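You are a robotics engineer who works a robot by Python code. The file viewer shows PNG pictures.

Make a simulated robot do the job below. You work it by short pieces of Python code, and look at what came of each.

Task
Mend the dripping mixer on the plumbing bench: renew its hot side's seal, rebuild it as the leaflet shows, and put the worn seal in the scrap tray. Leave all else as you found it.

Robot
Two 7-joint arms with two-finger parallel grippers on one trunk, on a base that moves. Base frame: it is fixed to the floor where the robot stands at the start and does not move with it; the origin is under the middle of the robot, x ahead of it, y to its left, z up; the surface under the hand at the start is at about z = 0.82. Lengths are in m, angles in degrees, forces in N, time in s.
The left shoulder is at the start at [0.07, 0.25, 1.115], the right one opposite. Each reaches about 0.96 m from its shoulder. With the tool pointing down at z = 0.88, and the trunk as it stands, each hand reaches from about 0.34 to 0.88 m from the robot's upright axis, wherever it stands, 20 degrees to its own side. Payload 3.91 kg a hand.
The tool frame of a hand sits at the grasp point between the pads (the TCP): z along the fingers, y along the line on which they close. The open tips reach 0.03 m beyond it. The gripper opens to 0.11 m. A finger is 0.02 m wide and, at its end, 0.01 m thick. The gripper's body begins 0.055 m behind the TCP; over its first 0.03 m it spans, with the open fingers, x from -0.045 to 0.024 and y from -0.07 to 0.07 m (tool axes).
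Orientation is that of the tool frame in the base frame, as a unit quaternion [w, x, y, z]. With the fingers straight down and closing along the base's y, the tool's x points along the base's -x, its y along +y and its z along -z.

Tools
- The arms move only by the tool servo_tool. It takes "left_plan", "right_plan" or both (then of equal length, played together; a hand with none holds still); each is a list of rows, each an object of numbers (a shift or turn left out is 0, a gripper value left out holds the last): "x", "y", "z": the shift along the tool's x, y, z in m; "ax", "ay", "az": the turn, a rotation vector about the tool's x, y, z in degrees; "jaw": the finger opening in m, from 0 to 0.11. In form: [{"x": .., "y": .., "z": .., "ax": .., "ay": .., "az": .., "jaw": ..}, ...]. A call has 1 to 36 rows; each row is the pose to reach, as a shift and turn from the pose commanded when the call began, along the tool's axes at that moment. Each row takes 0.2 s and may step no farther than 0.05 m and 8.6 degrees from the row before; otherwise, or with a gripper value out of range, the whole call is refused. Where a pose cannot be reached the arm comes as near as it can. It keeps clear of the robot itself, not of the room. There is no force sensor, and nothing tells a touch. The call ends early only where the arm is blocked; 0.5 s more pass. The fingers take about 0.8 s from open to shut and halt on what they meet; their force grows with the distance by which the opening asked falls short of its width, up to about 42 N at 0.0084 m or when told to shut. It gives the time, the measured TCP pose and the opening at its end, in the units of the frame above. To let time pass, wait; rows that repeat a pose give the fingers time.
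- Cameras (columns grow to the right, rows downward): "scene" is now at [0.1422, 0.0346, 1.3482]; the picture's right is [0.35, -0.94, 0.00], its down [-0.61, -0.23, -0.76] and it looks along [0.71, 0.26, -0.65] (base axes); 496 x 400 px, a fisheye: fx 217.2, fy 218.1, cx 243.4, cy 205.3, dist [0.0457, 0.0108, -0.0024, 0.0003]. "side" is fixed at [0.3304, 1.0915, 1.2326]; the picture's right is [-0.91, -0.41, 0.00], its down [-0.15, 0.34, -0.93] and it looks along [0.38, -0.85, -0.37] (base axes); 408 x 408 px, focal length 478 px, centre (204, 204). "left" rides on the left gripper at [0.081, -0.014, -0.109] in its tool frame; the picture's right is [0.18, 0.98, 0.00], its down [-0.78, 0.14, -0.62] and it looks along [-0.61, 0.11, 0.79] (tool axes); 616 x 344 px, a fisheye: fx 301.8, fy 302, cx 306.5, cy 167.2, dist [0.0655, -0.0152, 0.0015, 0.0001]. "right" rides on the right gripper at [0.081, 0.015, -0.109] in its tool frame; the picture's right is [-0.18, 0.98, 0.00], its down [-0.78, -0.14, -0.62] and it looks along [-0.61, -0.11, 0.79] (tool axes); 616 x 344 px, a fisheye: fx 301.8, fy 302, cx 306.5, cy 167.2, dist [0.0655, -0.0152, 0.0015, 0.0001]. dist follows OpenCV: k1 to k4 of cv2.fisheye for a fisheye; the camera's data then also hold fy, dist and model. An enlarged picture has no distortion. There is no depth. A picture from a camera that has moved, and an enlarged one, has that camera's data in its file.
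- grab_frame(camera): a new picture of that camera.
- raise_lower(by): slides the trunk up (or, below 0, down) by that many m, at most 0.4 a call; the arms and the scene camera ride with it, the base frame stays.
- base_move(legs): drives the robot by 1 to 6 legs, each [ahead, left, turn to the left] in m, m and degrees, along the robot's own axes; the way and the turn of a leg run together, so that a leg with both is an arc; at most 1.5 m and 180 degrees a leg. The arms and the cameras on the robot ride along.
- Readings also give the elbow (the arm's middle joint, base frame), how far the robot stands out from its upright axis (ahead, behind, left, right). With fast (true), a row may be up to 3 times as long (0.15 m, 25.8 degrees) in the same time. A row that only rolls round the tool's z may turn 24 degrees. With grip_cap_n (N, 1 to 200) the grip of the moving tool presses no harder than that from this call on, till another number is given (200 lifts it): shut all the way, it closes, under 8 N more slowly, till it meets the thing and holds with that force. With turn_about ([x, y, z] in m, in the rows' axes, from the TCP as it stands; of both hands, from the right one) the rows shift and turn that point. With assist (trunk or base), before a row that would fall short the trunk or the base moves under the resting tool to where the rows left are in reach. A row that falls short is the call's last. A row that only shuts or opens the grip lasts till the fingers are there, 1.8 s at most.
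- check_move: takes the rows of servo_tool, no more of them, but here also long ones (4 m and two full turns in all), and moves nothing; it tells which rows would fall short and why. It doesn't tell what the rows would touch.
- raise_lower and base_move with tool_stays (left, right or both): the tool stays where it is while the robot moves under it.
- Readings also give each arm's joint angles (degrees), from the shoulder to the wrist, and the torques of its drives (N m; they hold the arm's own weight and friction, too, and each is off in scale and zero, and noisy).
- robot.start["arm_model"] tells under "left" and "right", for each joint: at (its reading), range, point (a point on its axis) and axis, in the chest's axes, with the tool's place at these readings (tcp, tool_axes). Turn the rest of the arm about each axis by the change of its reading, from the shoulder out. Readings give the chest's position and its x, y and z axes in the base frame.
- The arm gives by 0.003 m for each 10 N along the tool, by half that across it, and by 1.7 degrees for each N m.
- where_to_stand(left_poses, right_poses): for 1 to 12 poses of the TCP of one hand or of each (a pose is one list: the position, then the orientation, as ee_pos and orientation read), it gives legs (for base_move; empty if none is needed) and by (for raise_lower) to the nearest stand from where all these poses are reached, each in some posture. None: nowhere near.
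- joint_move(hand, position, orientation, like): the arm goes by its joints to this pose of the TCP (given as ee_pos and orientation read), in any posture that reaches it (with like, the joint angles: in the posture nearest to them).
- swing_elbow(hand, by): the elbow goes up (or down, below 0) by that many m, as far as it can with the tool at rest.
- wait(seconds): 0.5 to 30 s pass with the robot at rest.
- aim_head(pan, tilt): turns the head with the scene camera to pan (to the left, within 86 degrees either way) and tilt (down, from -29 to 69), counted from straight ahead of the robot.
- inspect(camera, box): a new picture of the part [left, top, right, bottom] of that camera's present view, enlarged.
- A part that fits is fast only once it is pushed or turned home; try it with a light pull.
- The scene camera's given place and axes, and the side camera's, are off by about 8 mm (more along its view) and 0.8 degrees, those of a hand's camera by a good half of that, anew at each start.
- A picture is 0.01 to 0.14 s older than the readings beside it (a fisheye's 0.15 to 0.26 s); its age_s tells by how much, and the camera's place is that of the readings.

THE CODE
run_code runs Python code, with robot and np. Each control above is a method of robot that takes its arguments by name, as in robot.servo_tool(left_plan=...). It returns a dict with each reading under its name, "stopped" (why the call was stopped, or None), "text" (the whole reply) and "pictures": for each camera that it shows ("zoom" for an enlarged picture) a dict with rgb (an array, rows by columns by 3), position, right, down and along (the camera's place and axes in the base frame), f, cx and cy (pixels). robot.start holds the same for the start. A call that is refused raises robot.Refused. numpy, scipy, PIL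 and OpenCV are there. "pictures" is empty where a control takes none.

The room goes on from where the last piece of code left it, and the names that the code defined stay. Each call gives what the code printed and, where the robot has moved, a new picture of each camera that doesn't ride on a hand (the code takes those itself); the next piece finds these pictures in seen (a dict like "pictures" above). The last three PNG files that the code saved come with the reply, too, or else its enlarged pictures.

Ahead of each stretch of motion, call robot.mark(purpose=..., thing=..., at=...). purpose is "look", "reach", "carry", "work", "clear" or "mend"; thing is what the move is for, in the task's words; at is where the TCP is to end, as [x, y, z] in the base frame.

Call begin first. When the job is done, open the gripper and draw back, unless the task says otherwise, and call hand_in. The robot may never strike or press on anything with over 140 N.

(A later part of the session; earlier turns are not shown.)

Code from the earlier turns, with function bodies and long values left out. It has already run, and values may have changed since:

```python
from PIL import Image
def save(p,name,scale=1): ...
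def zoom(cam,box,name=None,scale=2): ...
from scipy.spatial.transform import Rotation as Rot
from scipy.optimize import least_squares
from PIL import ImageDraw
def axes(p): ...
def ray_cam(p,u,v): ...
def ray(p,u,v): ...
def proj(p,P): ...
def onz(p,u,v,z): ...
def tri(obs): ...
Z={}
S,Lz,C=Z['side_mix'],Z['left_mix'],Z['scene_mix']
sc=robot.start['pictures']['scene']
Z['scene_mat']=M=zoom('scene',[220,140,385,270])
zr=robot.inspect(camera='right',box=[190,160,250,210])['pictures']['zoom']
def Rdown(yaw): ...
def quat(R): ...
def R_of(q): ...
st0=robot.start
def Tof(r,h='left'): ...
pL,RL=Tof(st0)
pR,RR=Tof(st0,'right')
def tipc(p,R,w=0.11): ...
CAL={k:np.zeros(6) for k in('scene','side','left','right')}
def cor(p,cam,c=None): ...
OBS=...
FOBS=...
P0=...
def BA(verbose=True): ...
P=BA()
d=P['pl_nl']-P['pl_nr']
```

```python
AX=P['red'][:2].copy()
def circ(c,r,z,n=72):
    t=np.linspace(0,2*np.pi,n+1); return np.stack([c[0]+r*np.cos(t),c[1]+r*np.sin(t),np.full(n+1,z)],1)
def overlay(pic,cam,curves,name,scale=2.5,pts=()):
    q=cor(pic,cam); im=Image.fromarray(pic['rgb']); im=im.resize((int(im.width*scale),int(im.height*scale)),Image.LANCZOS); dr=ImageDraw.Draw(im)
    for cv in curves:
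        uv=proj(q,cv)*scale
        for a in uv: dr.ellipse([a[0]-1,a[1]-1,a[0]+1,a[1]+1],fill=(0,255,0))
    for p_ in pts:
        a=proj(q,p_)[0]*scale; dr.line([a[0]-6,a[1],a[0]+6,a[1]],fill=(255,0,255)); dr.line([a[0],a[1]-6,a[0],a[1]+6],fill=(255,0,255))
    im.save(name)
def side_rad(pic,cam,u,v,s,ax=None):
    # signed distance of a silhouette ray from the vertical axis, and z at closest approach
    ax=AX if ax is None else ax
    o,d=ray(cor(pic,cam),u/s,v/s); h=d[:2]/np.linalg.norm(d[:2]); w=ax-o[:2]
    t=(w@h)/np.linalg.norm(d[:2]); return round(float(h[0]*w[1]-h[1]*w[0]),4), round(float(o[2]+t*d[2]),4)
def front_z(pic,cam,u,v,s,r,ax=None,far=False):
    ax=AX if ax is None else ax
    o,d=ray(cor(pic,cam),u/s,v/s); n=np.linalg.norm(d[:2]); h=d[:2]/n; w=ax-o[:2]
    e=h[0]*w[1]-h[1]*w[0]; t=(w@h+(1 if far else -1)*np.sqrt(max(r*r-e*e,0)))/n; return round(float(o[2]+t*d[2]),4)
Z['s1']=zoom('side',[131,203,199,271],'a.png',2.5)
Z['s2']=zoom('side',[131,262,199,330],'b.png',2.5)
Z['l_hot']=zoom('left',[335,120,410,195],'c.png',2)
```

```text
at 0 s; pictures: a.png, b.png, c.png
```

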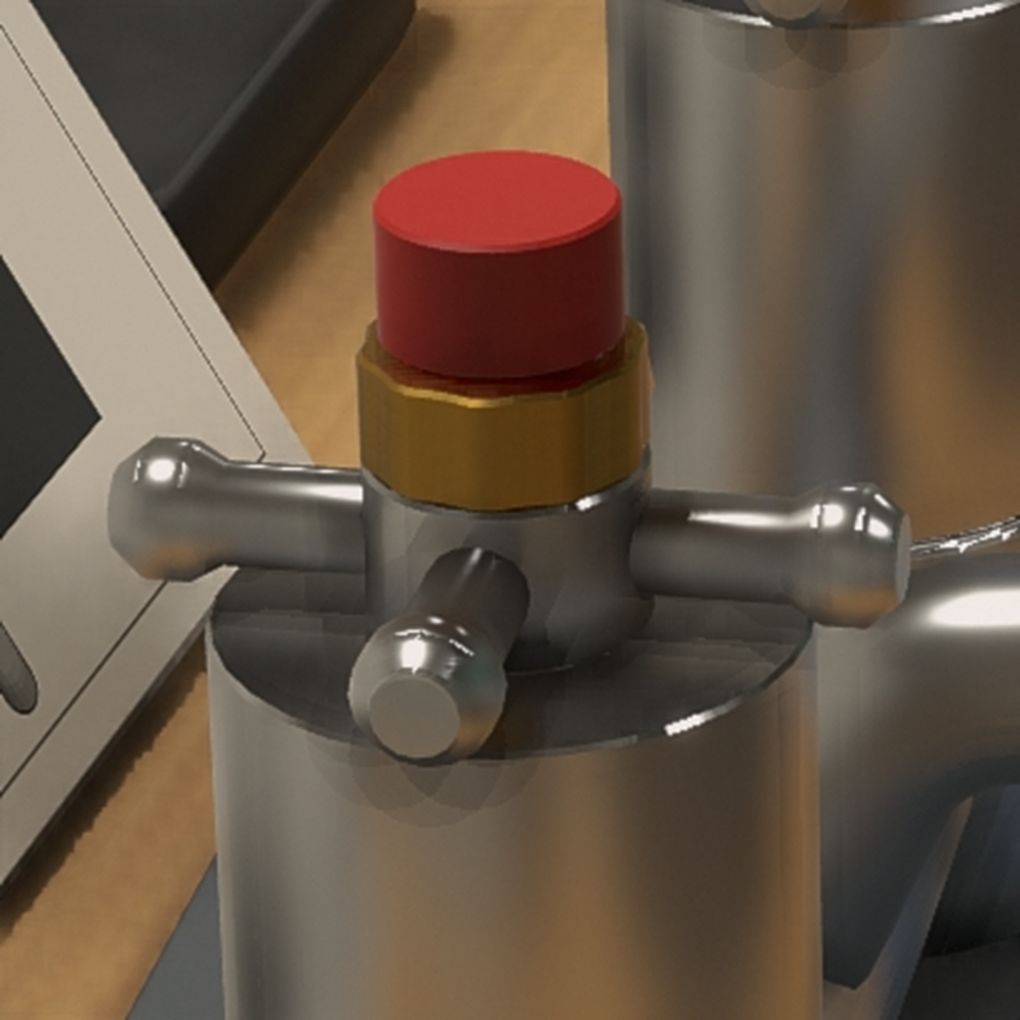

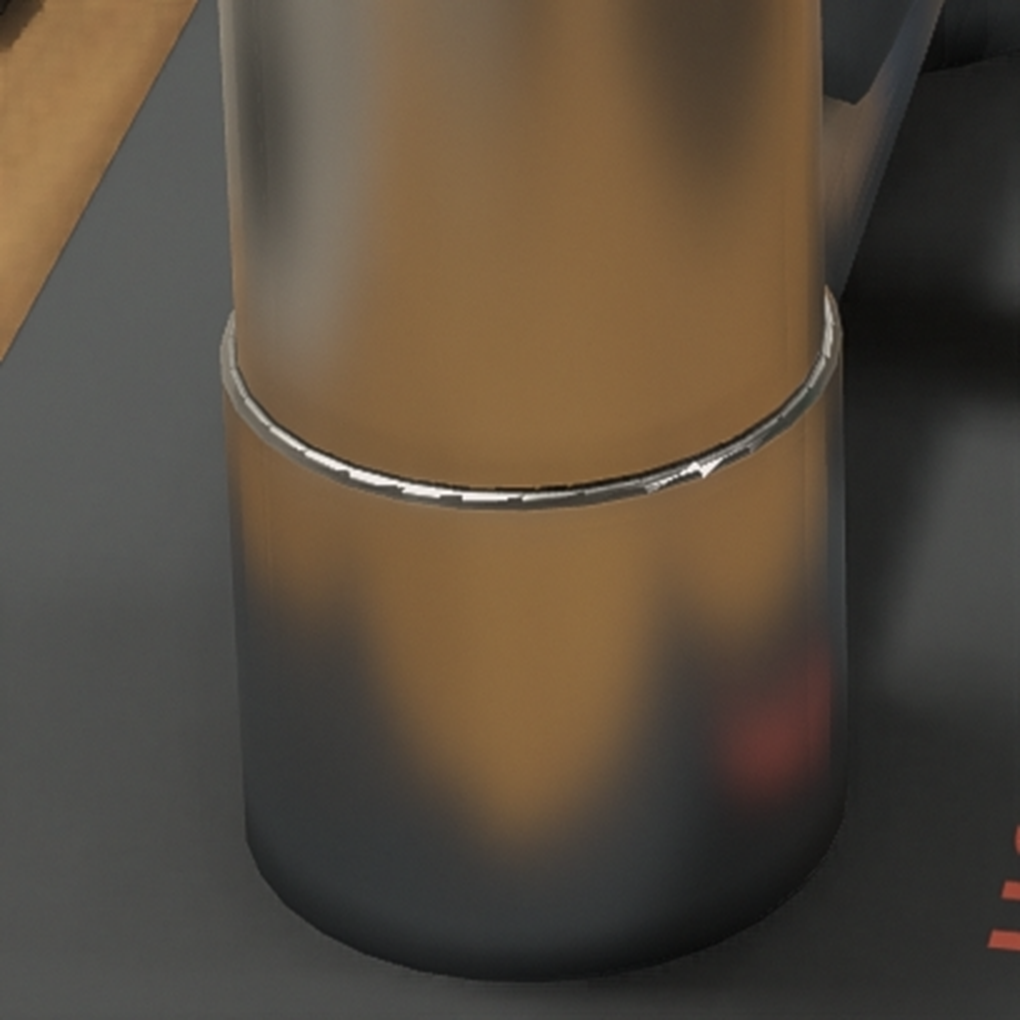

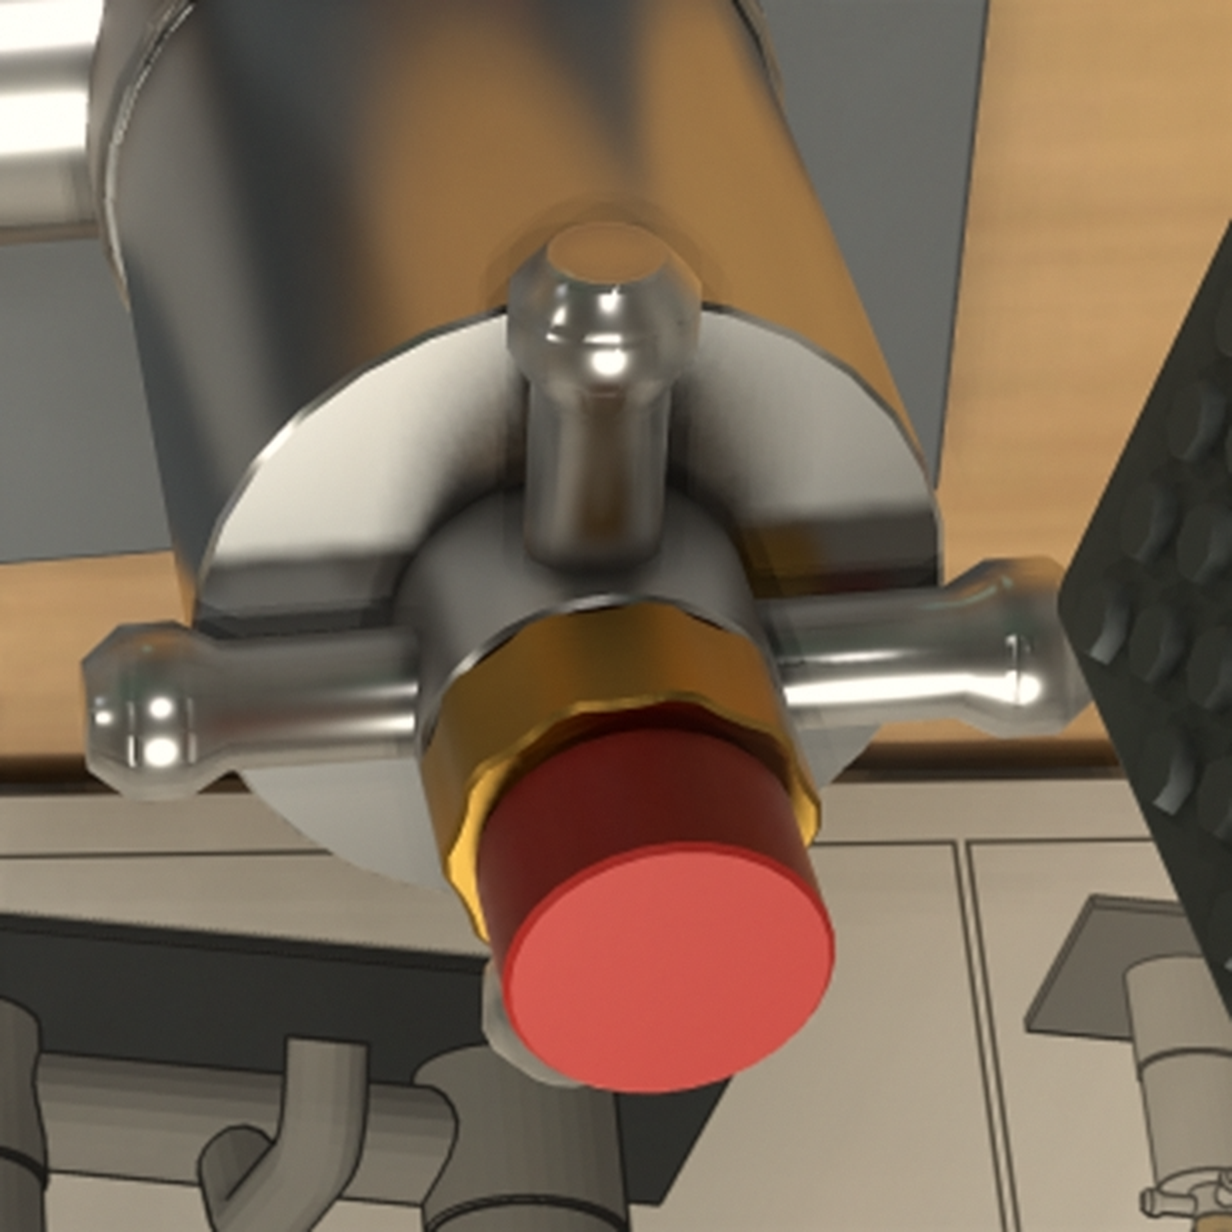

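```python
s1,s2=Z['s1'],Z['s2']
print('cap',side_rad(s1,'side',374,215,2.5),side_rad(s1,'side',623,210,2.5), front_z(s1,'side',498,250,2.5,.0105),front_z(s1,'side',500,378,2.5,.0105))
print('nut',side_rad(s1,'side',358,400,2.5),side_rad(s1,'side',651,400,2.5), front_z(s1,'side',500,403,2.5,.012),front_z(s1,'side',500,510,2.5,.012))
print('hub',side_rad(s1,'side',364,520,2.5),side_rad(s1,'side',652,480,2.5), front_z(s1,'side',500,514,2.5,.0125),front_z(s1,'side',530,672,2.5,.0125))
print('shroud',side_rad(s1,'side',208,650,2.5),side_rad(s1,'side',818,650,2.5), front_z(s1,'side',520,755,2.5,.0268),front_z(s2,'side',530,488,2.5,.0268))
print('body',side_rad(s2,'side',222,370,2.5),side_rad(s2,'side',843,350,2.5),side_rad(s2,'side',246,820,2.5),side_rad(s2,'side',848,790,2.5), front_z(s2,'side',530,503,2.5,.028),front_z(s2,'side',545,981,2.5,.028))
print('arm',side_rad(s1,'side',108,510,2.5),side_rad(s1,'side',905,555,2.5))
sc1=cor(s1,'side'); 
e=onz(sc1,414/2.5,714/2.5,0.9515); print('ball end',e,np.linalg.norm(e[:2]-AX),np.degrees(np.arctan2(*(e[:2]-AX)[::-1])))
e=onz(cor(Z['l_hot'],'left'),609/2,252/2,0.9515); print('ball end',e,np.linalg.norm(e[:2]-AX),np.degrees(np.arctan2(*(e[:2]-AX)[::-1])))
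Mc=cor(M,'scene')
YAW=15.6; e1=np.array([np.cos(np.radians(YAW)),np.sin(np.radians(YAW)),0]); e2=np.array([-e1[1],e1[0],0]); ez=np.array([0,0,1.])
def B(d,l,z): return d*e1+l*e2+z*ez
def dl(p): p=np.array(list(p)+[0]*(3-len(p))); return np.array([p@e1,p@e2,p[2]])
for n,(u,v) in dict(mat_nl=(272,606),mat_nr=(842,657),mat_fl=(289,254),tray_nl=(68,378),tray_nr=(246,387),tray_fl=(84,313),tray_fr=(250,318)).items():
    print(n,onz(Mc,u/2,v/2,0.835),dl(onz(Mc,u/2,v/2,0.835)))
print('edge',dl(onz(Mc,943/2,798/2,0.82)),dl(onz(Mc,0,706/2,0.82)))
print('hot',dl(P['red']),'cold',dl(P['blue']),'seal',dl(P['seal']))
scc=cor(sc,'scene'); sd=cor(st0['pictures']['side'],'side')
x=tri([(scc,228.5,115.5),(sd,68.5,98.5)]); print('leaflet top right',x,dl(x[0]))
print('leaflet bottom',dl(onz(cor(C,'scene'),105/2,462/2,0.82)),dl(onz(Mc,25/2,416/2,0.82)))
```

```text
cap (-0.0111, 0.9823) (0.0106, 0.9821) 0.9832 0.971
nut (-0.0131, 0.9646) (0.0127, 0.9637) 0.9693 0.9591
hub (-0.013, 0.9529) (0.0126, 0.9558) 0.9589 0.9434
shroud (-0.0272, 0.9411) (0.0272, 0.9388) 0.9428 0.8807
body (-0.0286, 0.8787) (0.0289, 0.878) (-0.0284, 0.8291) (0.0289, 0.8292) 0.88 0.8286
arm (-0.0354, 0.9556) (0.0351, 0.9484)
ball end [0.6058 0.6284 0.9515] 0.03617855996760749 105.38381319109062
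ball end [0.5812 0.5842 0.9515] 0.03536727478673589 -164.79132860392303
mat_nl [0.6342 0.1291 0.835 ] [ 0.6456 -0.0462  0.835 ]
mat_nr [ 0.7103 -0.2009  0.835 ] [ 0.6301 -0.3845  0.835 ]
mat_fl [1.0758 0.2294 0.835 ] [ 1.0979 -0.0684  0.835 ]
tray_nl [0.8208 0.3451 0.835 ] [0.8833 0.1117 0.835 ]
tray_nr [0.8571 0.2089 0.835 ] [ 0.8817 -0.0293  0.835 ]
tray_fl [0.9155 0.3696 0.835 ] [0.9811 0.1098 0.835 ]
tray_fr [0.9562 0.2333 0.835 ] [ 0.9837 -0.0324  0.835 ]
edge [ 0.5437 -0.4108  0.82  ] [0.5656 0.1139 0.82  ]
hot [0.7523 0.4062 0.9829] cold [0.7526 0.2369 0.9829] seal [ 0.6782 -0.3423  0.8356]
leaflet top right (array([0.9188, 0.3945, 1.0841]), [0.0001, 0.0001]) [0.9911 0.1329 1.0841]
leaflet bottom [0.8737 0.5591 0.82  ] [0.8507 0.1422 0.82  ]
at 0 s; pictures: none, as the robot has not moved
```

```python
from scipy.spatial.transform import Slerp
CMD={'left':(pL.copy(),RL),'right':(pR.copy(),RR)}
JAW={'left':0.11,'right':0.11}
RG=Rdown(YAW)
def mkrows(hand,seq,base=None):
    p0,R0=CMD[hand] if base is None else base; rows=[]
    for p,R,j in seq:
        t=R0.inv().apply(np.array(p)-p0); a=np.degrees((R0.inv()*R).as_rotvec())
        row=dict(x=float(t[0]),y=float(t[1]),z=float(t[2]),ax=float(a[0]),ay=float(a[1]),az=float(a[2]))
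        if j is not None: row['jaw']=float(j)
        rows.append(row)
    return rows
sh=np.array([-0.15,0,0])
H=np.array([AX[0],AX[1],0])
for name,pts in dict(a=[H+ez*1.06,H+ez*0.915,H+ez*1.07,B(0.70,0.25,1.07),B(0.70,-0.10,0.95),B(0.70,-0.10,0.855),B(0.88,-0.10,0.855),B(0.88,-0.22,0.855)],
                     b=[H+ez*1.06,B(0.75,0.1,1.05),B(0.93,0.04,0.95),B(0.93,0.04,0.855),B(0.93,0.04,0.92),B(0.678,-0.342,0.92),B(0.678,-0.342,0.855),B(0.678,-0.342,0.95),H+ez*1.05]).items():
    r=robot.check_move(left_plan=mkrows('left',[(p+sh,RG,None) for p in pts])); print(name,r['text'])
r=robot.check_move(right_plan=mkrows('right',[(np.array([0.42,-0.42,1.06]),Rdown(-35),None)])); print(r['text'])
```

```text
a left hand would fall short: row 5, 6, 7, 8 (row 5: the arm would meet the other arm; short by 0.056 m and 0.0 degrees; another posture of the arm reaches the last pose; with assist the robot looks for a place from which the rows are in reach)
b left hand would fall short: row 6, 7, 8, 9 (row 6: the arm would meet the other arm; short by 0.169 m and 0.0 degrees; another posture of the arm reaches the last pose; with assist the robot looks for a place from which the rows are in reach)
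every row is in reach
at 0 s; pictures: scene, side
```

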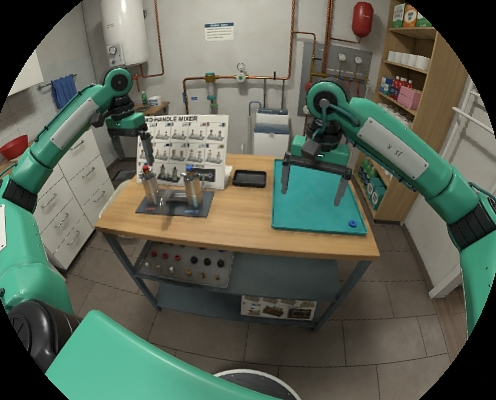

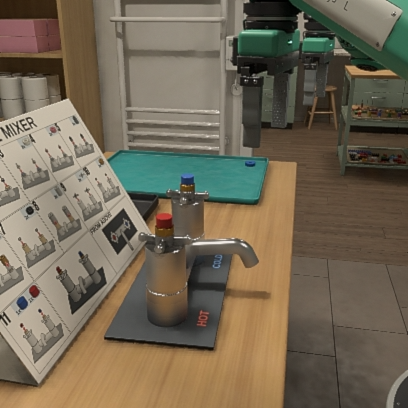

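```python
for park in ([0.42,-0.42,1.06],):
  for name,pts in dict(a=[H+ez*1.06,H+ez*0.915,H+ez*1.07,B(0.70,0.25,1.07),B(0.70,-0.10,0.95),B(0.70,-0.10,0.855),B(0.88,-0.10,0.855),B(0.88,-0.25,0.855)],
                     b=[H+ez*1.06,B(0.75,0.1,1.05),B(0.93,0.04,0.95),B(0.93,0.04,0.855),B(0.93,0.04,0.92),B(0.678,-0.342,0.92),B(0.678,-0.342,0.855),B(0.678,-0.342,0.95),H+ez*1.05]).items():
    r=robot.check_move(left_plan=mkrows('left',[(p+sh,RG,None) for p in pts]),right_plan=mkrows('right',[(np.array(park),Rdown(-35),None)]*len(pts))); print(name,r['text'])
```

```text
a every row is in reach
b every row is in reach
at 0 s; pictures: scene, side
```

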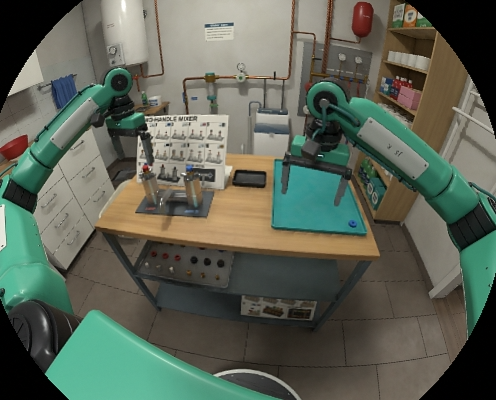

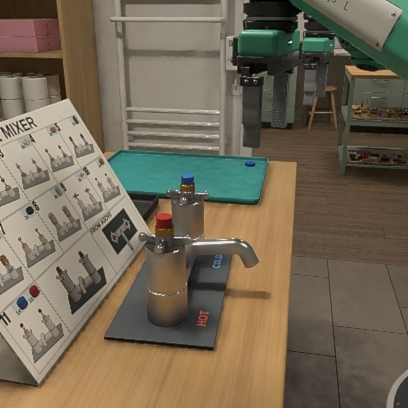

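```python
robot.mark(purpose='reach',thing="mixer's hot side",at=[0.661,0.502,1.111])
r=robot.base_move(legs=[[0.15,0,0]]); print(r['text'])
last=r
L1=robot.grab_frame(camera='left'); save(L1['pictures']['left'],'l.png',2)
print(L1.keys())
```

```text
clock: 1.9
left_ee_pos: [0.6605, 0.503, 1.1103]
left_orientation: [-0.001, 0.0, 1.0, -0.001]
left_grip_width: 0.1099
left_joint angles: [100.0, 73.7, -73.5, 97.6, 96.8, -115.4, 25.9]
left_joint torques: [15.71, -1.69, 9.06, -0.22, 0.35, -0.12, -0.03]
left_elbow: [0.3445, 0.6256, 1.1458]
right_ee_pos: [0.6934, 0.0308, 1.0808]
right_orientation: [-0.001, 0.0, 1.0, -0.001]
right_grip_width: 0.11
right_joint angles: [92.8, 11.2, -69.8, 90.9, -86.8, 110.7, -99.2]
right_joint torques: [25.41, -0.68, 9.74, -0.16, 0.29, -0.37, 0.16]
right_elbow: [0.6155, -0.3066, 1.142]
trunk travel left (down, up): [-0.55, 0.39]
robot x, y, heading: [0.1496, -0.0, -0.1]
stands out: [0.59, 0.29, 0.702, 0.381]
chest position: [0.1544, 0.0018, 1.1152]
chest axes: [[1.0, 0.0, -0.0045], [0.0, 1.0, -0.0019], [0.0045, 0.0019, 1.0]]
head pan, tilt: [20.2, 40.3]
dict_keys(['stopped', 'text', 'taken', 'pictures'])
at 2 s; pictures: scene, side, l.png
```

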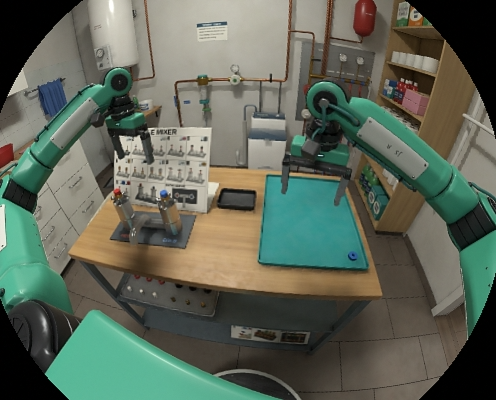

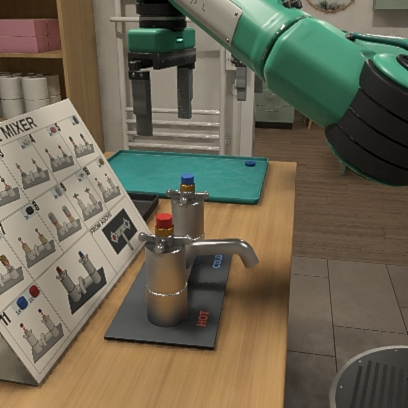

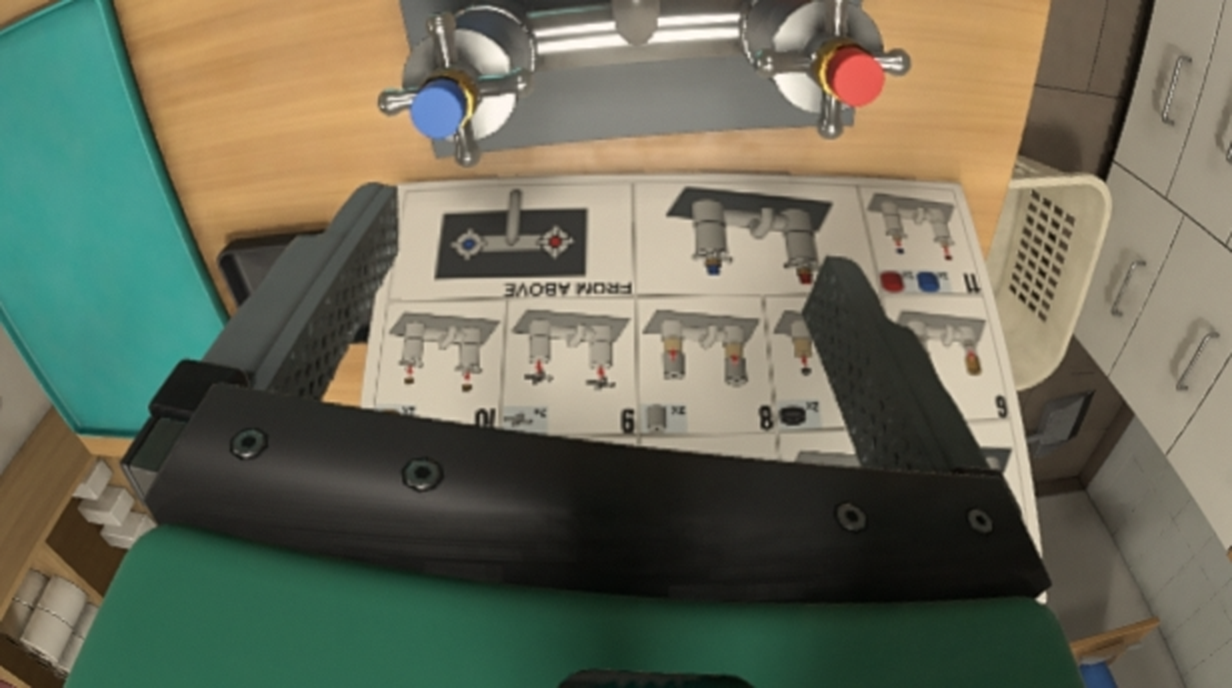

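```python
Z['l2']=zoom('left',[185,0,465,150],'a.png',2)
Z['sc_leaf']=zoom('scene',[108,128,168,188],'b.png',2)
Z['sc2']=zoom('scene',[105,175,200,255],'c.png',2)
```

```text
at 2 s; pictures: a.png, b.png, c.png
```

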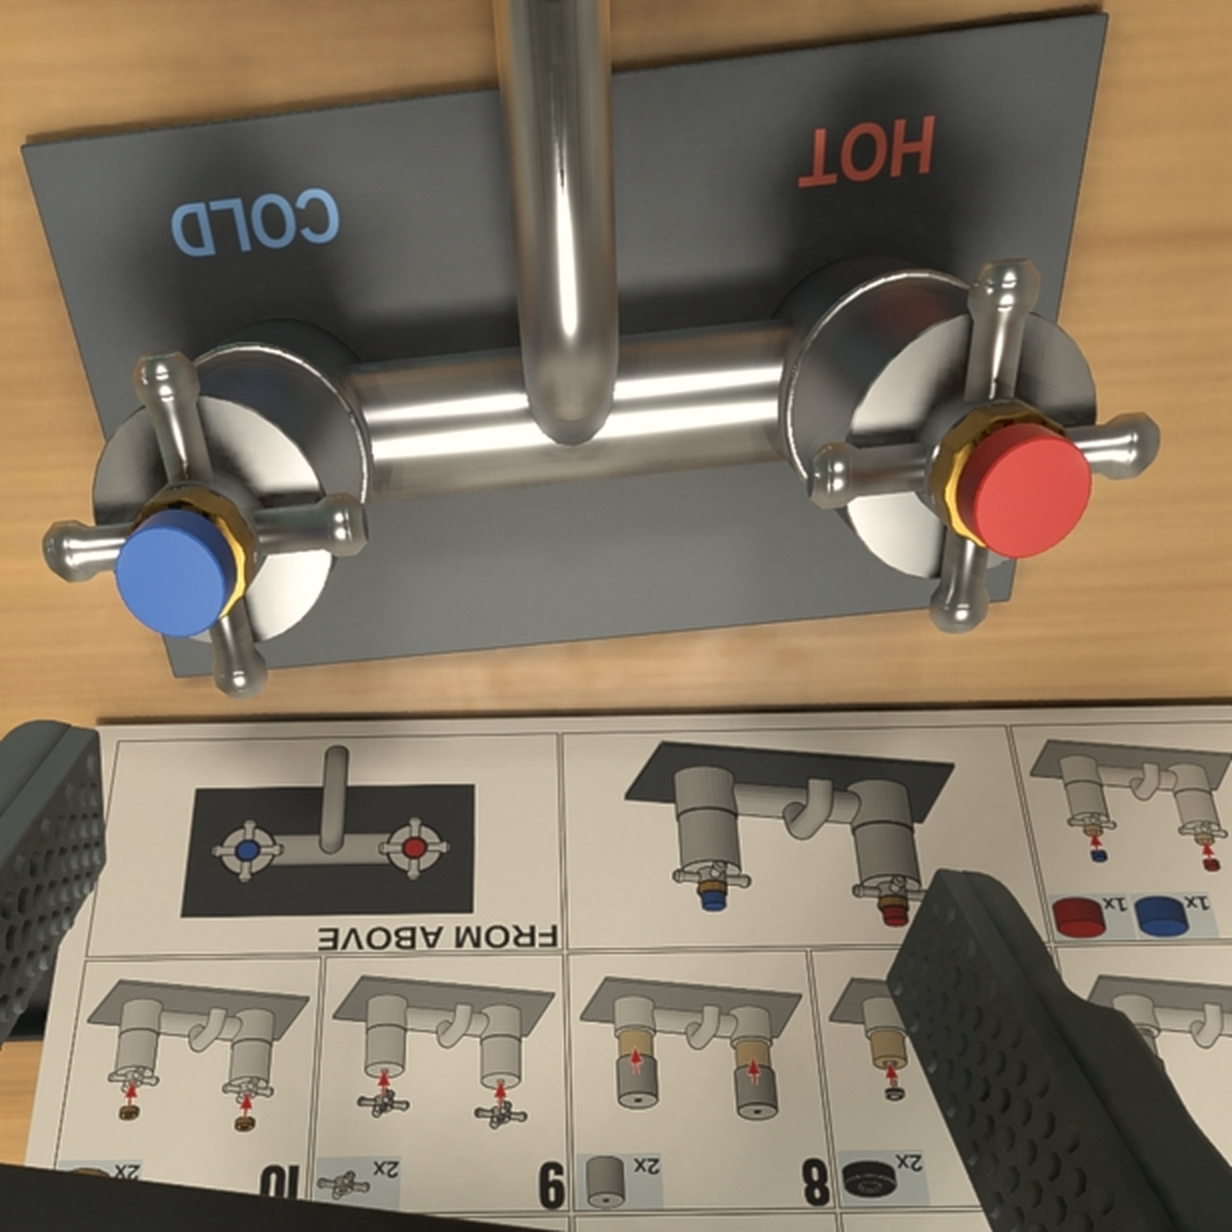

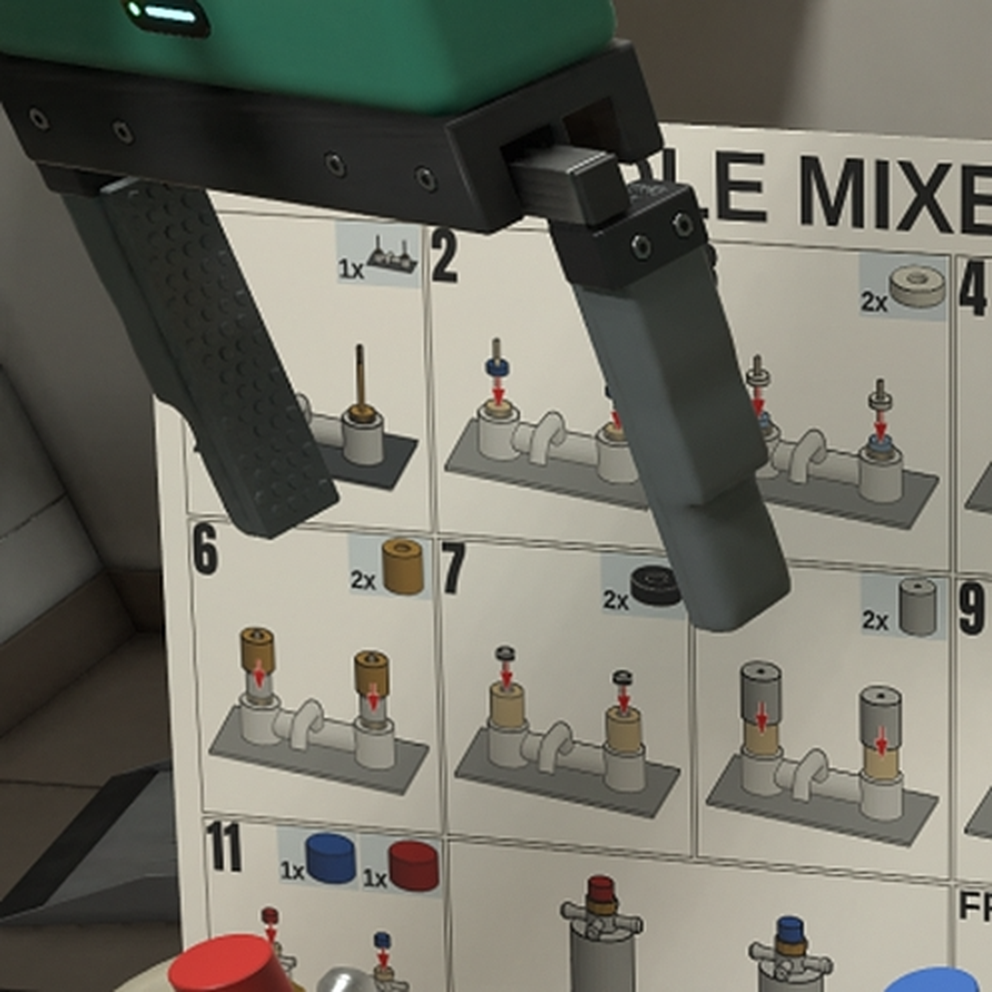

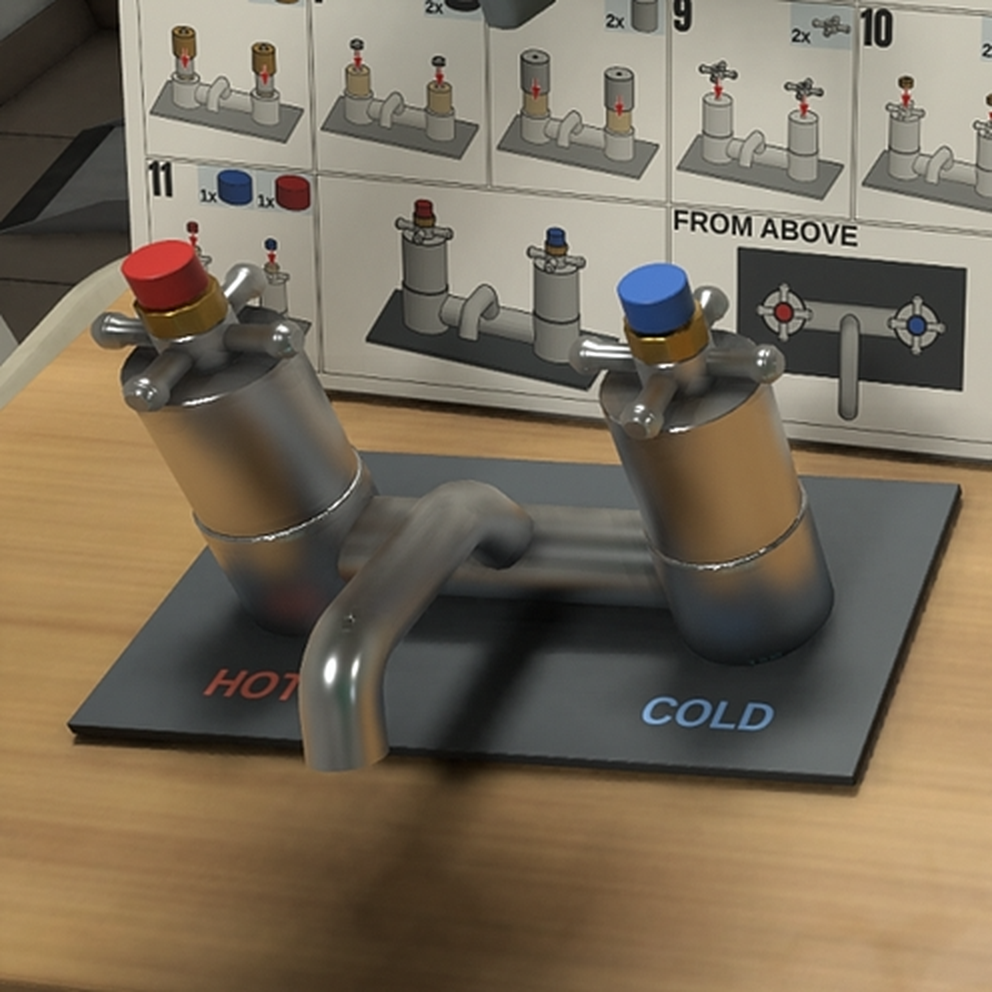

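```python
l2,sc2=Z['l2'],Z['sc2']
OBS+=[('red','left',l2,1032,497,2,1.5),('blue','left',l2,170,581,2,1.5),('pl_nl','left',l2,1108,14,2,2),('pl_nr','left',l2,21,147,2,2),('pl_fr','left',l2,174,677,2,2),('pl_fl','left',l2,1009,600,2,2),
('lf_blue','left',l2,246,850,2,1.5),('lf_red','left',l2,414,847,2,1.5),('lf_c1','left',l2,475,784,2,2),('lf_c2','left',l2,196,788,2,2),
('red','scene',sc2,158,261,2,2),('blue','scene',sc2,651,286,2,2),('pl_nl','scene',sc2,67,727,2,2),('pl_nr','scene',sc2,853,777,2,2),('pl_fr','scene',sc2,961,485,2,2),('lf_blue','scene',sc2,917,326,2,2),('lf_red','scene',sc2,784,312,2,2)]
P=BA(); AX=P['red'][:2].copy()

def plan(p0,wps,acc=0.45,dt=0.2):
    """wps: list of (point, speed on the leg to it, corner radius at it). Returns points sampled every dt and the share of the way done."""
    pts=[np.array(p0,float)]+[np.array(w[0],float) for w in wps]; vs=[w[1] for w in wps]; rs=[0]+[w[2] for w in wps]; rs[-1]=0
    X=[pts[0]];V=[vs[0]]
    n=len(pts); Ls=[np.linalg.norm(pts[i+1]-pts[i]) for i in range(n-1)]
    for i in range(n-1):
        if rs[i]+rs[i+1]>Ls[i]:
            k=Ls[i]/(rs[i]+rs[i+1]); rs[i]*=k; rs[i+1]*=k
    for i in range(n-1):
        if Ls[i]<1e-6: continue
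        u=(pts[i+1]-pts[i])/Ls[i]; a=pts[i]+u*rs[i]; b=pts[i+1]-u*rs[i+1]
        m=max(1,int(np.linalg.norm(b-a)/0.0005))
        for t in np.linspace(0,1,m+1)[1:]: X.append(a+(b-a)*t); V.append(vs[i])
        if rs[i+1]>0:
            c=pts[i+1]+(pts[i+2]-pts[i+1])/Ls[i+1]*rs[i+1]
            for t in np.linspace(0,1,max(4,int(rs[i+1]*2/0.0005)))[1:]:
                X.append((1-t)**2*b+2*t*(1-t)*pts[i+1]+t*t*c); V.append(max(vs[i],vs[i+1]))
    X=np.array(X);V=np.array(V,float)
    keep=np.r_[True,np.linalg.norm(np.diff(X,axis=0),axis=1)>1e-7]; X=X[keep];V=V[keep]
    ds=np.linalg.norm(np.diff(X,axis=0),axis=1); T=np.diff(X,axis=0)/ds[:,None]
    kap=np.linalg.norm(np.diff(T,axis=0),axis=1)/((ds[1:]+ds[:-1])/2)
    V[1:-1]=np.minimum(V[1:-1],np.maximum(np.sqrt(acc*1.5/np.maximum(kap,1e-6)),0.02))
    V[0]=V[-1]=0
    for i in range(1,len(V)): V[i]=min(V[i],np.sqrt(V[i-1]**2+2*acc*ds[i-1]))
    for i in range(len(V)-2,-1,-1): V[i]=min(V[i],np.sqrt(V[i+1]**2+2*acc*ds[i]))
    t=np.r_[0,np.cumsum(2*ds/np.maximum(V[1:]+V[:-1],0.01))]; s=np.r_[0,np.cumsum(ds)]
    N=max(1,int(np.ceil(t[-1]/dt))); ts=np.linspace(0,t[-1],N+1)[1:]
    return np.stack([np.interp(ts,t,X[:,k]) for k in range(3)],1),np.interp(ts,t,s)/s[-1]
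def sstep(x,a,b):
    x=np.clip((x-a)/(b-a),0,1); return x*x*(3-2*x)
def seq_for(hand,wps,R=None,jaw=None,rspan=(0,1),jspan=(0.1,0.9),start=None,acc=0.45):
    p0,R0,j0=(CMD[hand][0],CMD[hand][1],JAW[hand]) if start is None else start
    X,s=plan(p0,wps,acc); R=R0 if R is None else R
    sl=Slerp([0,1],Rot.concatenate([R0,R])); out=[]; done=False
    for x,f in zip(X,s):
        j=None
        if jaw is not None and f>=jspan[0] and not done: j=jaw; done=True
        out.append((x,sl(float(sstep(f,*rspan))),j))
    return out
LOG=[]
def run(left=None,right=None,**kw):
    global last
    args=dict(kw)
    if left and right:
        n=max(len(left),len(right)); left=left+[(left[-1][0],left[-1][1],None)]*(n-len(left)); right=right+[(right[-1][0],right[-1][1],None)]*(n-len(right))
    if left: args['left_plan']=mkrows('left',left)
    if right: args['right_plan']=mkrows('right',right)
    r=robot.servo_tool(**args); last=r
    for h,sq in(('left',left),('right',right)):
        if sq:
            CMD[h]=(np.array(sq[-1][0]),sq[-1][1])
            js=[x[2] for x in sq if x[2] is not None]
            if js: JAW[h]=js[-1]
    p,R=Tof(r); LOG.append((r['clock'],CMD['left'],p,R,r['left_grip_width'],r['left_joint torques']))
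    print('t=%.1f'%r['clock'],'rows',len(left or right),'stopped:',r['stopped'],'| pos',p,'err(d,l,z) mm',(dl(p-CMD['left'][0])*1e3).round(1),'rot err',np.degrees((R*CMD['left'][1].inv()).as_rotvec()).round(2),'w',r['left_grip_width'],'tq',r['left_joint torques'],'chest z',r['chest position'][2])
    if r['stopped']: print(r['text']); raise RuntimeError('stopped')
    return r
CMD={'left':Tof(last),'right':Tof(last,'right')}
H=np.array([AX[0],AX[1],0])
sl=seq_for('left',[(H+ez*1.075,0.15,0.04),(H+ez*1.025,0.1,0)],R=RG,jaw=0.04,rspan=(0,0.8),jspan=(0.3,1))
sr=seq_for('right',[(np.array([0.57,-0.42,1.06]),0.22,0)],R=Rdown(-35))
print(len(sl),len(sr))
robot.mark(purpose='reach',thing='red cap',at=list(H+ez*1.025))
r=run(sl,sr); print(r['text'])
Z['l3']=zoom('left',[235,50,385,200],'a.png',2)
Z['s3']=zoom('side',[125,165,205,245],'b.png',2.5)
```

```text
scene [-8.3 -3.5 -3.5] [-0.35 -0.03  0.27]
side [ -9.1   2.2 -15.2] [-0.15 -0.03 -0.02]
left [-2.1  0.9  4. ] [-0.28  0.15  0.23]
right [ 4.7 -8.   0.1] [-0.73 -0.57 -0.3 ]
finger [0.01   0.0018 0.0298]
red [0.6195 0.5958 0.9814] [0.5 0.6 1. ]
blue [0.665  0.4306 0.9816] [0.5 0.4 1. ]
pl_nl [0.5306 0.6341 0.8244] [0.8 0.8 1.2]
pl_nr [0.6083 0.3529 0.8245] [0.7 0.7 1.2]
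pl_fr [0.7533 0.393  0.8245] [0.9 0.7 1.2]
pl_fl [0.6759 0.6744 0.8244] [0.9 1.  1.2]
seal [ 0.7489 -0.153   0.8324] [1.2 1.1 1.4]
tab_nr [ 0.6364 -0.2558  0.8159] [1.3 1.8 1.6]
lf_blue [0.7928 0.4282 0.8692] [0.8 0.7 1.3]
lf_red [0.7819 0.4856 0.8691] [0.8 0.7 1.3]
lf_c1 [0.7652 0.5034 0.8466] [0.8 0.8 1.3]
lf_c2 [0.7846 0.4057 0.8469] [0.8 0.7 1.3]
rms 1.0413476591701576
[(('red', 'left'), [-3.1, 3.8]), (('blue', 'left'), [-0.4, 3.4]), (('pl_nl', 'left'), [-2.2, 2.1]), (('blue', 'left'), [2.5, -1.8]), (('pl_nr', 'left'), [-0.1, -2.1]), (('blue', 'scene'), [2.2, -0.8]), (('finger', 'scene', 1, 1), [-3.7, 0.5])]
7 14
t=5.7 rows 14 stopped: None | pos [0.6163 0.5951 1.0276] err(d,l,z) mm [-3.3  0.2  2.6] rot err [0.11 0.02 0.03] w 0.04 tq [11.7, -0.39, 9.41, -0.14, 0.24, -0.06, -0.09] chest z 1.1161
clock: 5.7
left_ee_pos: [0.6163, 0.5951, 1.0276]
left_orientation: [0.0, -0.136, 0.991, 0.001]
left_grip_width: 0.04
left_joint angles: [93.6, 86.9, -78.6, 98.5, 92.3, -104.6, 27.6]
left_joint torques: [11.7, -0.39, 9.41, -0.14, 0.24, -0.06, -0.09]
left_elbow: [0.2575, 0.647, 1.1243]
right_ee_pos: [0.5673, -0.4215, 1.0603]
right_orientation: [0.0, 0.298, 0.954, 0.002]
right_grip_width: 0.11
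right_joint angles: [102.5, 82.0, -80.6, 121.9, -76.7, 107.1, -103.2]
right_joint torques: [11.01, -4.22, 8.74, -2.21, 0.26, -0.35, 0.06]
right_elbow: [0.2924, -0.6462, 1.1366]
left joints allow a turn about the tool's z of: [200.0, -140.0]
right joints allow a turn about the tool's z of: [270.0, -70.0]
trunk travel left (down, up): [-0.55, 0.39]
robot x, y, heading: [0.1494, -0.0, -0.1]
stands out: [0.516, 0.29, 0.71, 0.717]
chest position: [0.1508, -0.0003, 1.1161]
chest axes: [[1.0, 0.0001, -0.0023], [-0.0001, 1.0, -0.0003], [0.0023, 0.0003, 1.0]]
head pan, tilt: [20.2, 40.3]
at 6 s; pictures: scene, side, a.png, b.png
```

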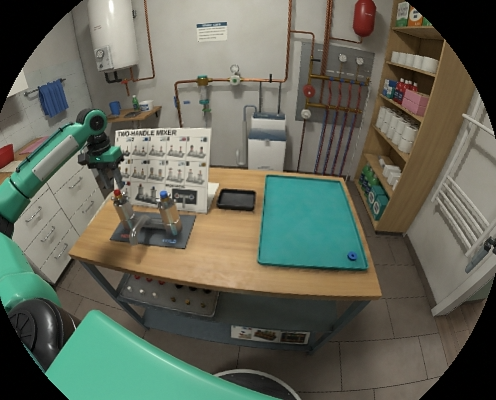

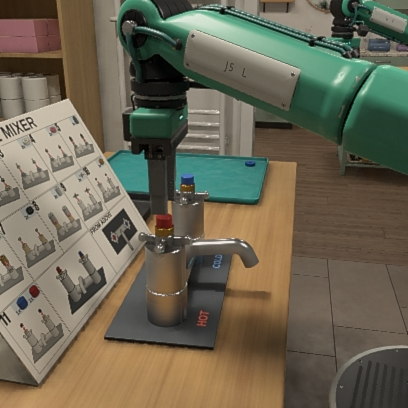

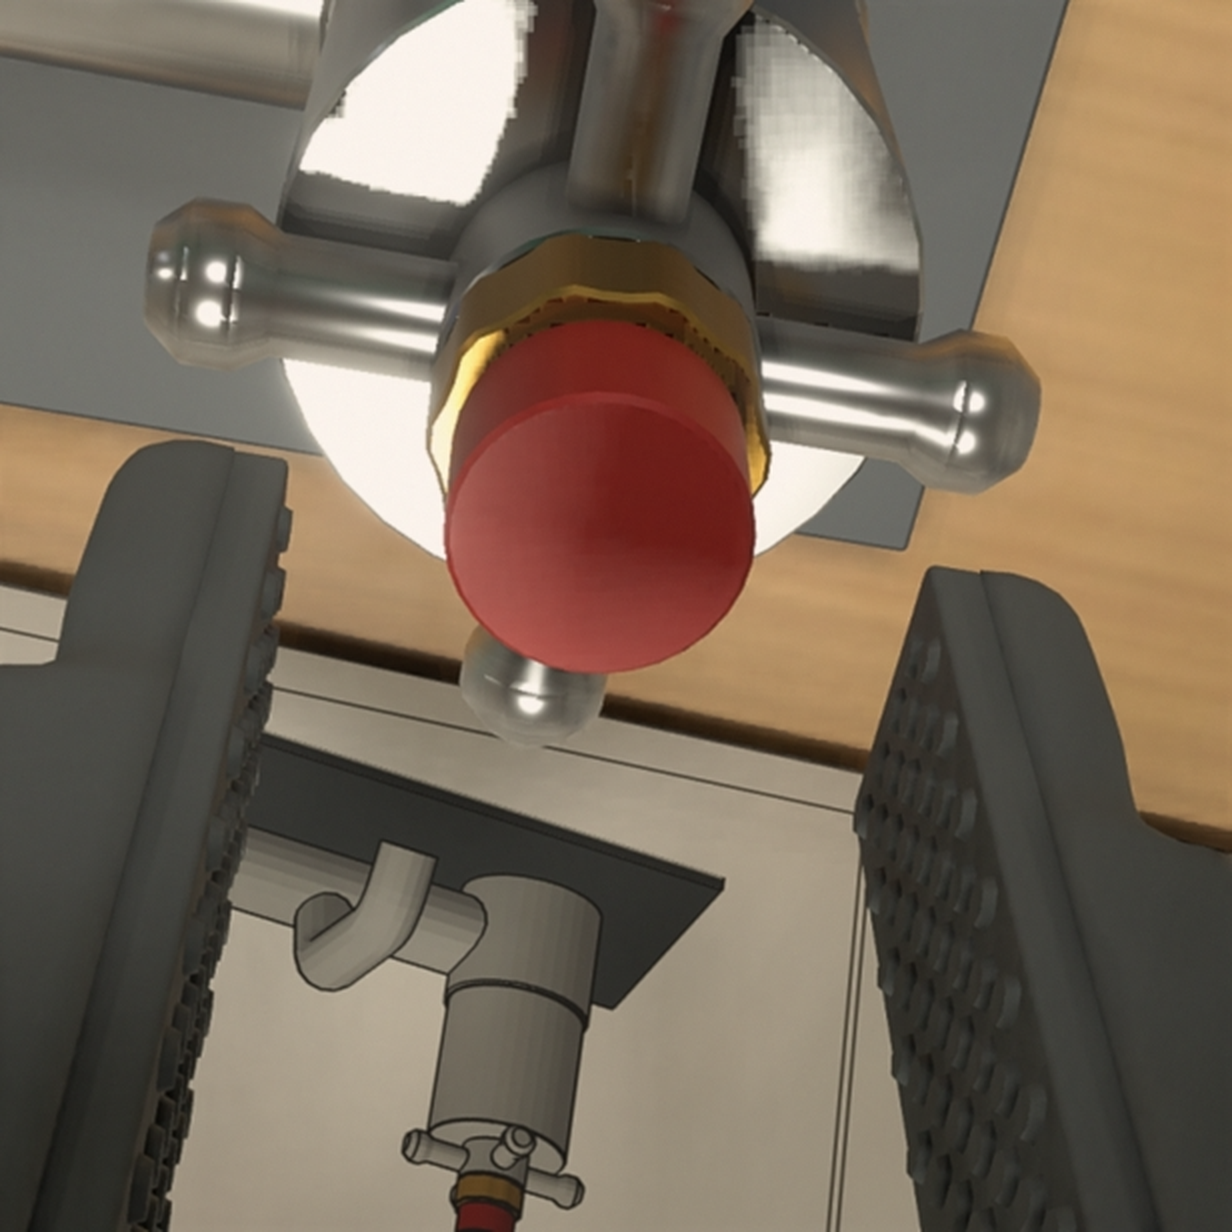

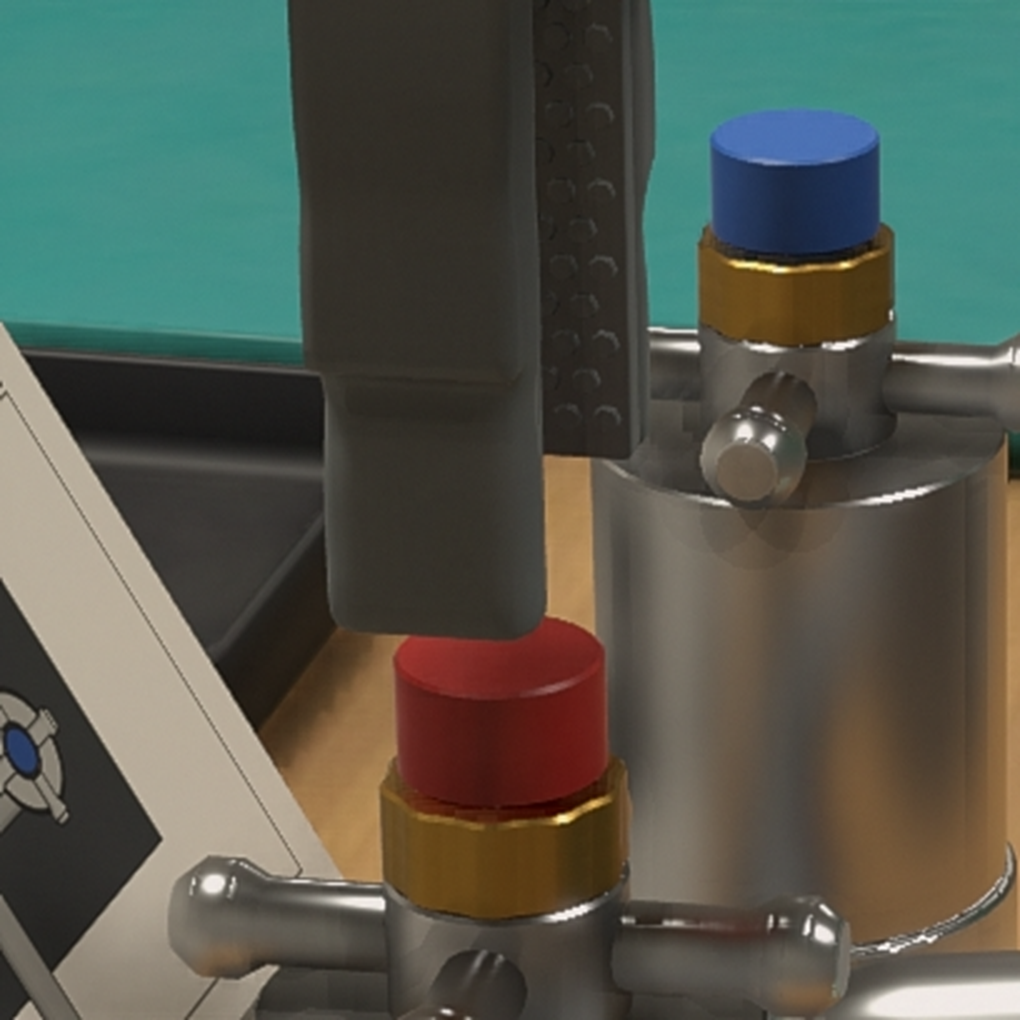

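```python
st3=last
Z['l3w']=zoom('left',[30,0,450,240],'a.png',2)
Z['sc3']=zoom('scene',[85,160,150,225],'b.png',2)
Z['s3w']=zoom('side',[115,90,205,180],'c.png',2.5)
print({k:v for k,v in Z['l3'].items() if k!='rgb'})
p3,R3=Tof(st3)
for k in ['left_f','l2','l3']:
    pp,RRr={'left_f':(pL,RL),'l2':(np.array([0.6605, 0.503, 1.1103]),R_of([-0.001, 0.0, 1.0, -0.001])),'l3':(p3,R3)}[k]
    print(RRr.inv().apply(Z[k]['position']-pp), RRr.inv().apply(Z[k]['along']),RRr.inv().apply(Z[k]['right']))
```

```text
{'position': array([0.5431, 0.5576, 1.1357]), 'right': array([-0.4377,  0.8991,  0.0027]), 'down': array([0.7084, 0.343 , 0.6169]), 'along': array([ 0.5537,  0.272 , -0.787 ]), 'f': 1167.4, 'cx': 292.9, 'cy': 484.2, 'age_s': 0.243}
[ 0.0819 -0.0131 -0.1095] [-0.6043  0.1086  0.7894] [0.1785 0.984  0.0013]
[ 0.0809 -0.0145 -0.1102] [-0.6044  0.1094  0.7891] [ 0.1778  0.9841 -0.0002]
[ 0.0806 -0.0162 -0.1082] [-0.6063  0.1112  0.7874] [ 0.1793  0.9838 -0.0008]
at 6 s; pictures: a.png, b.png, c.png
```

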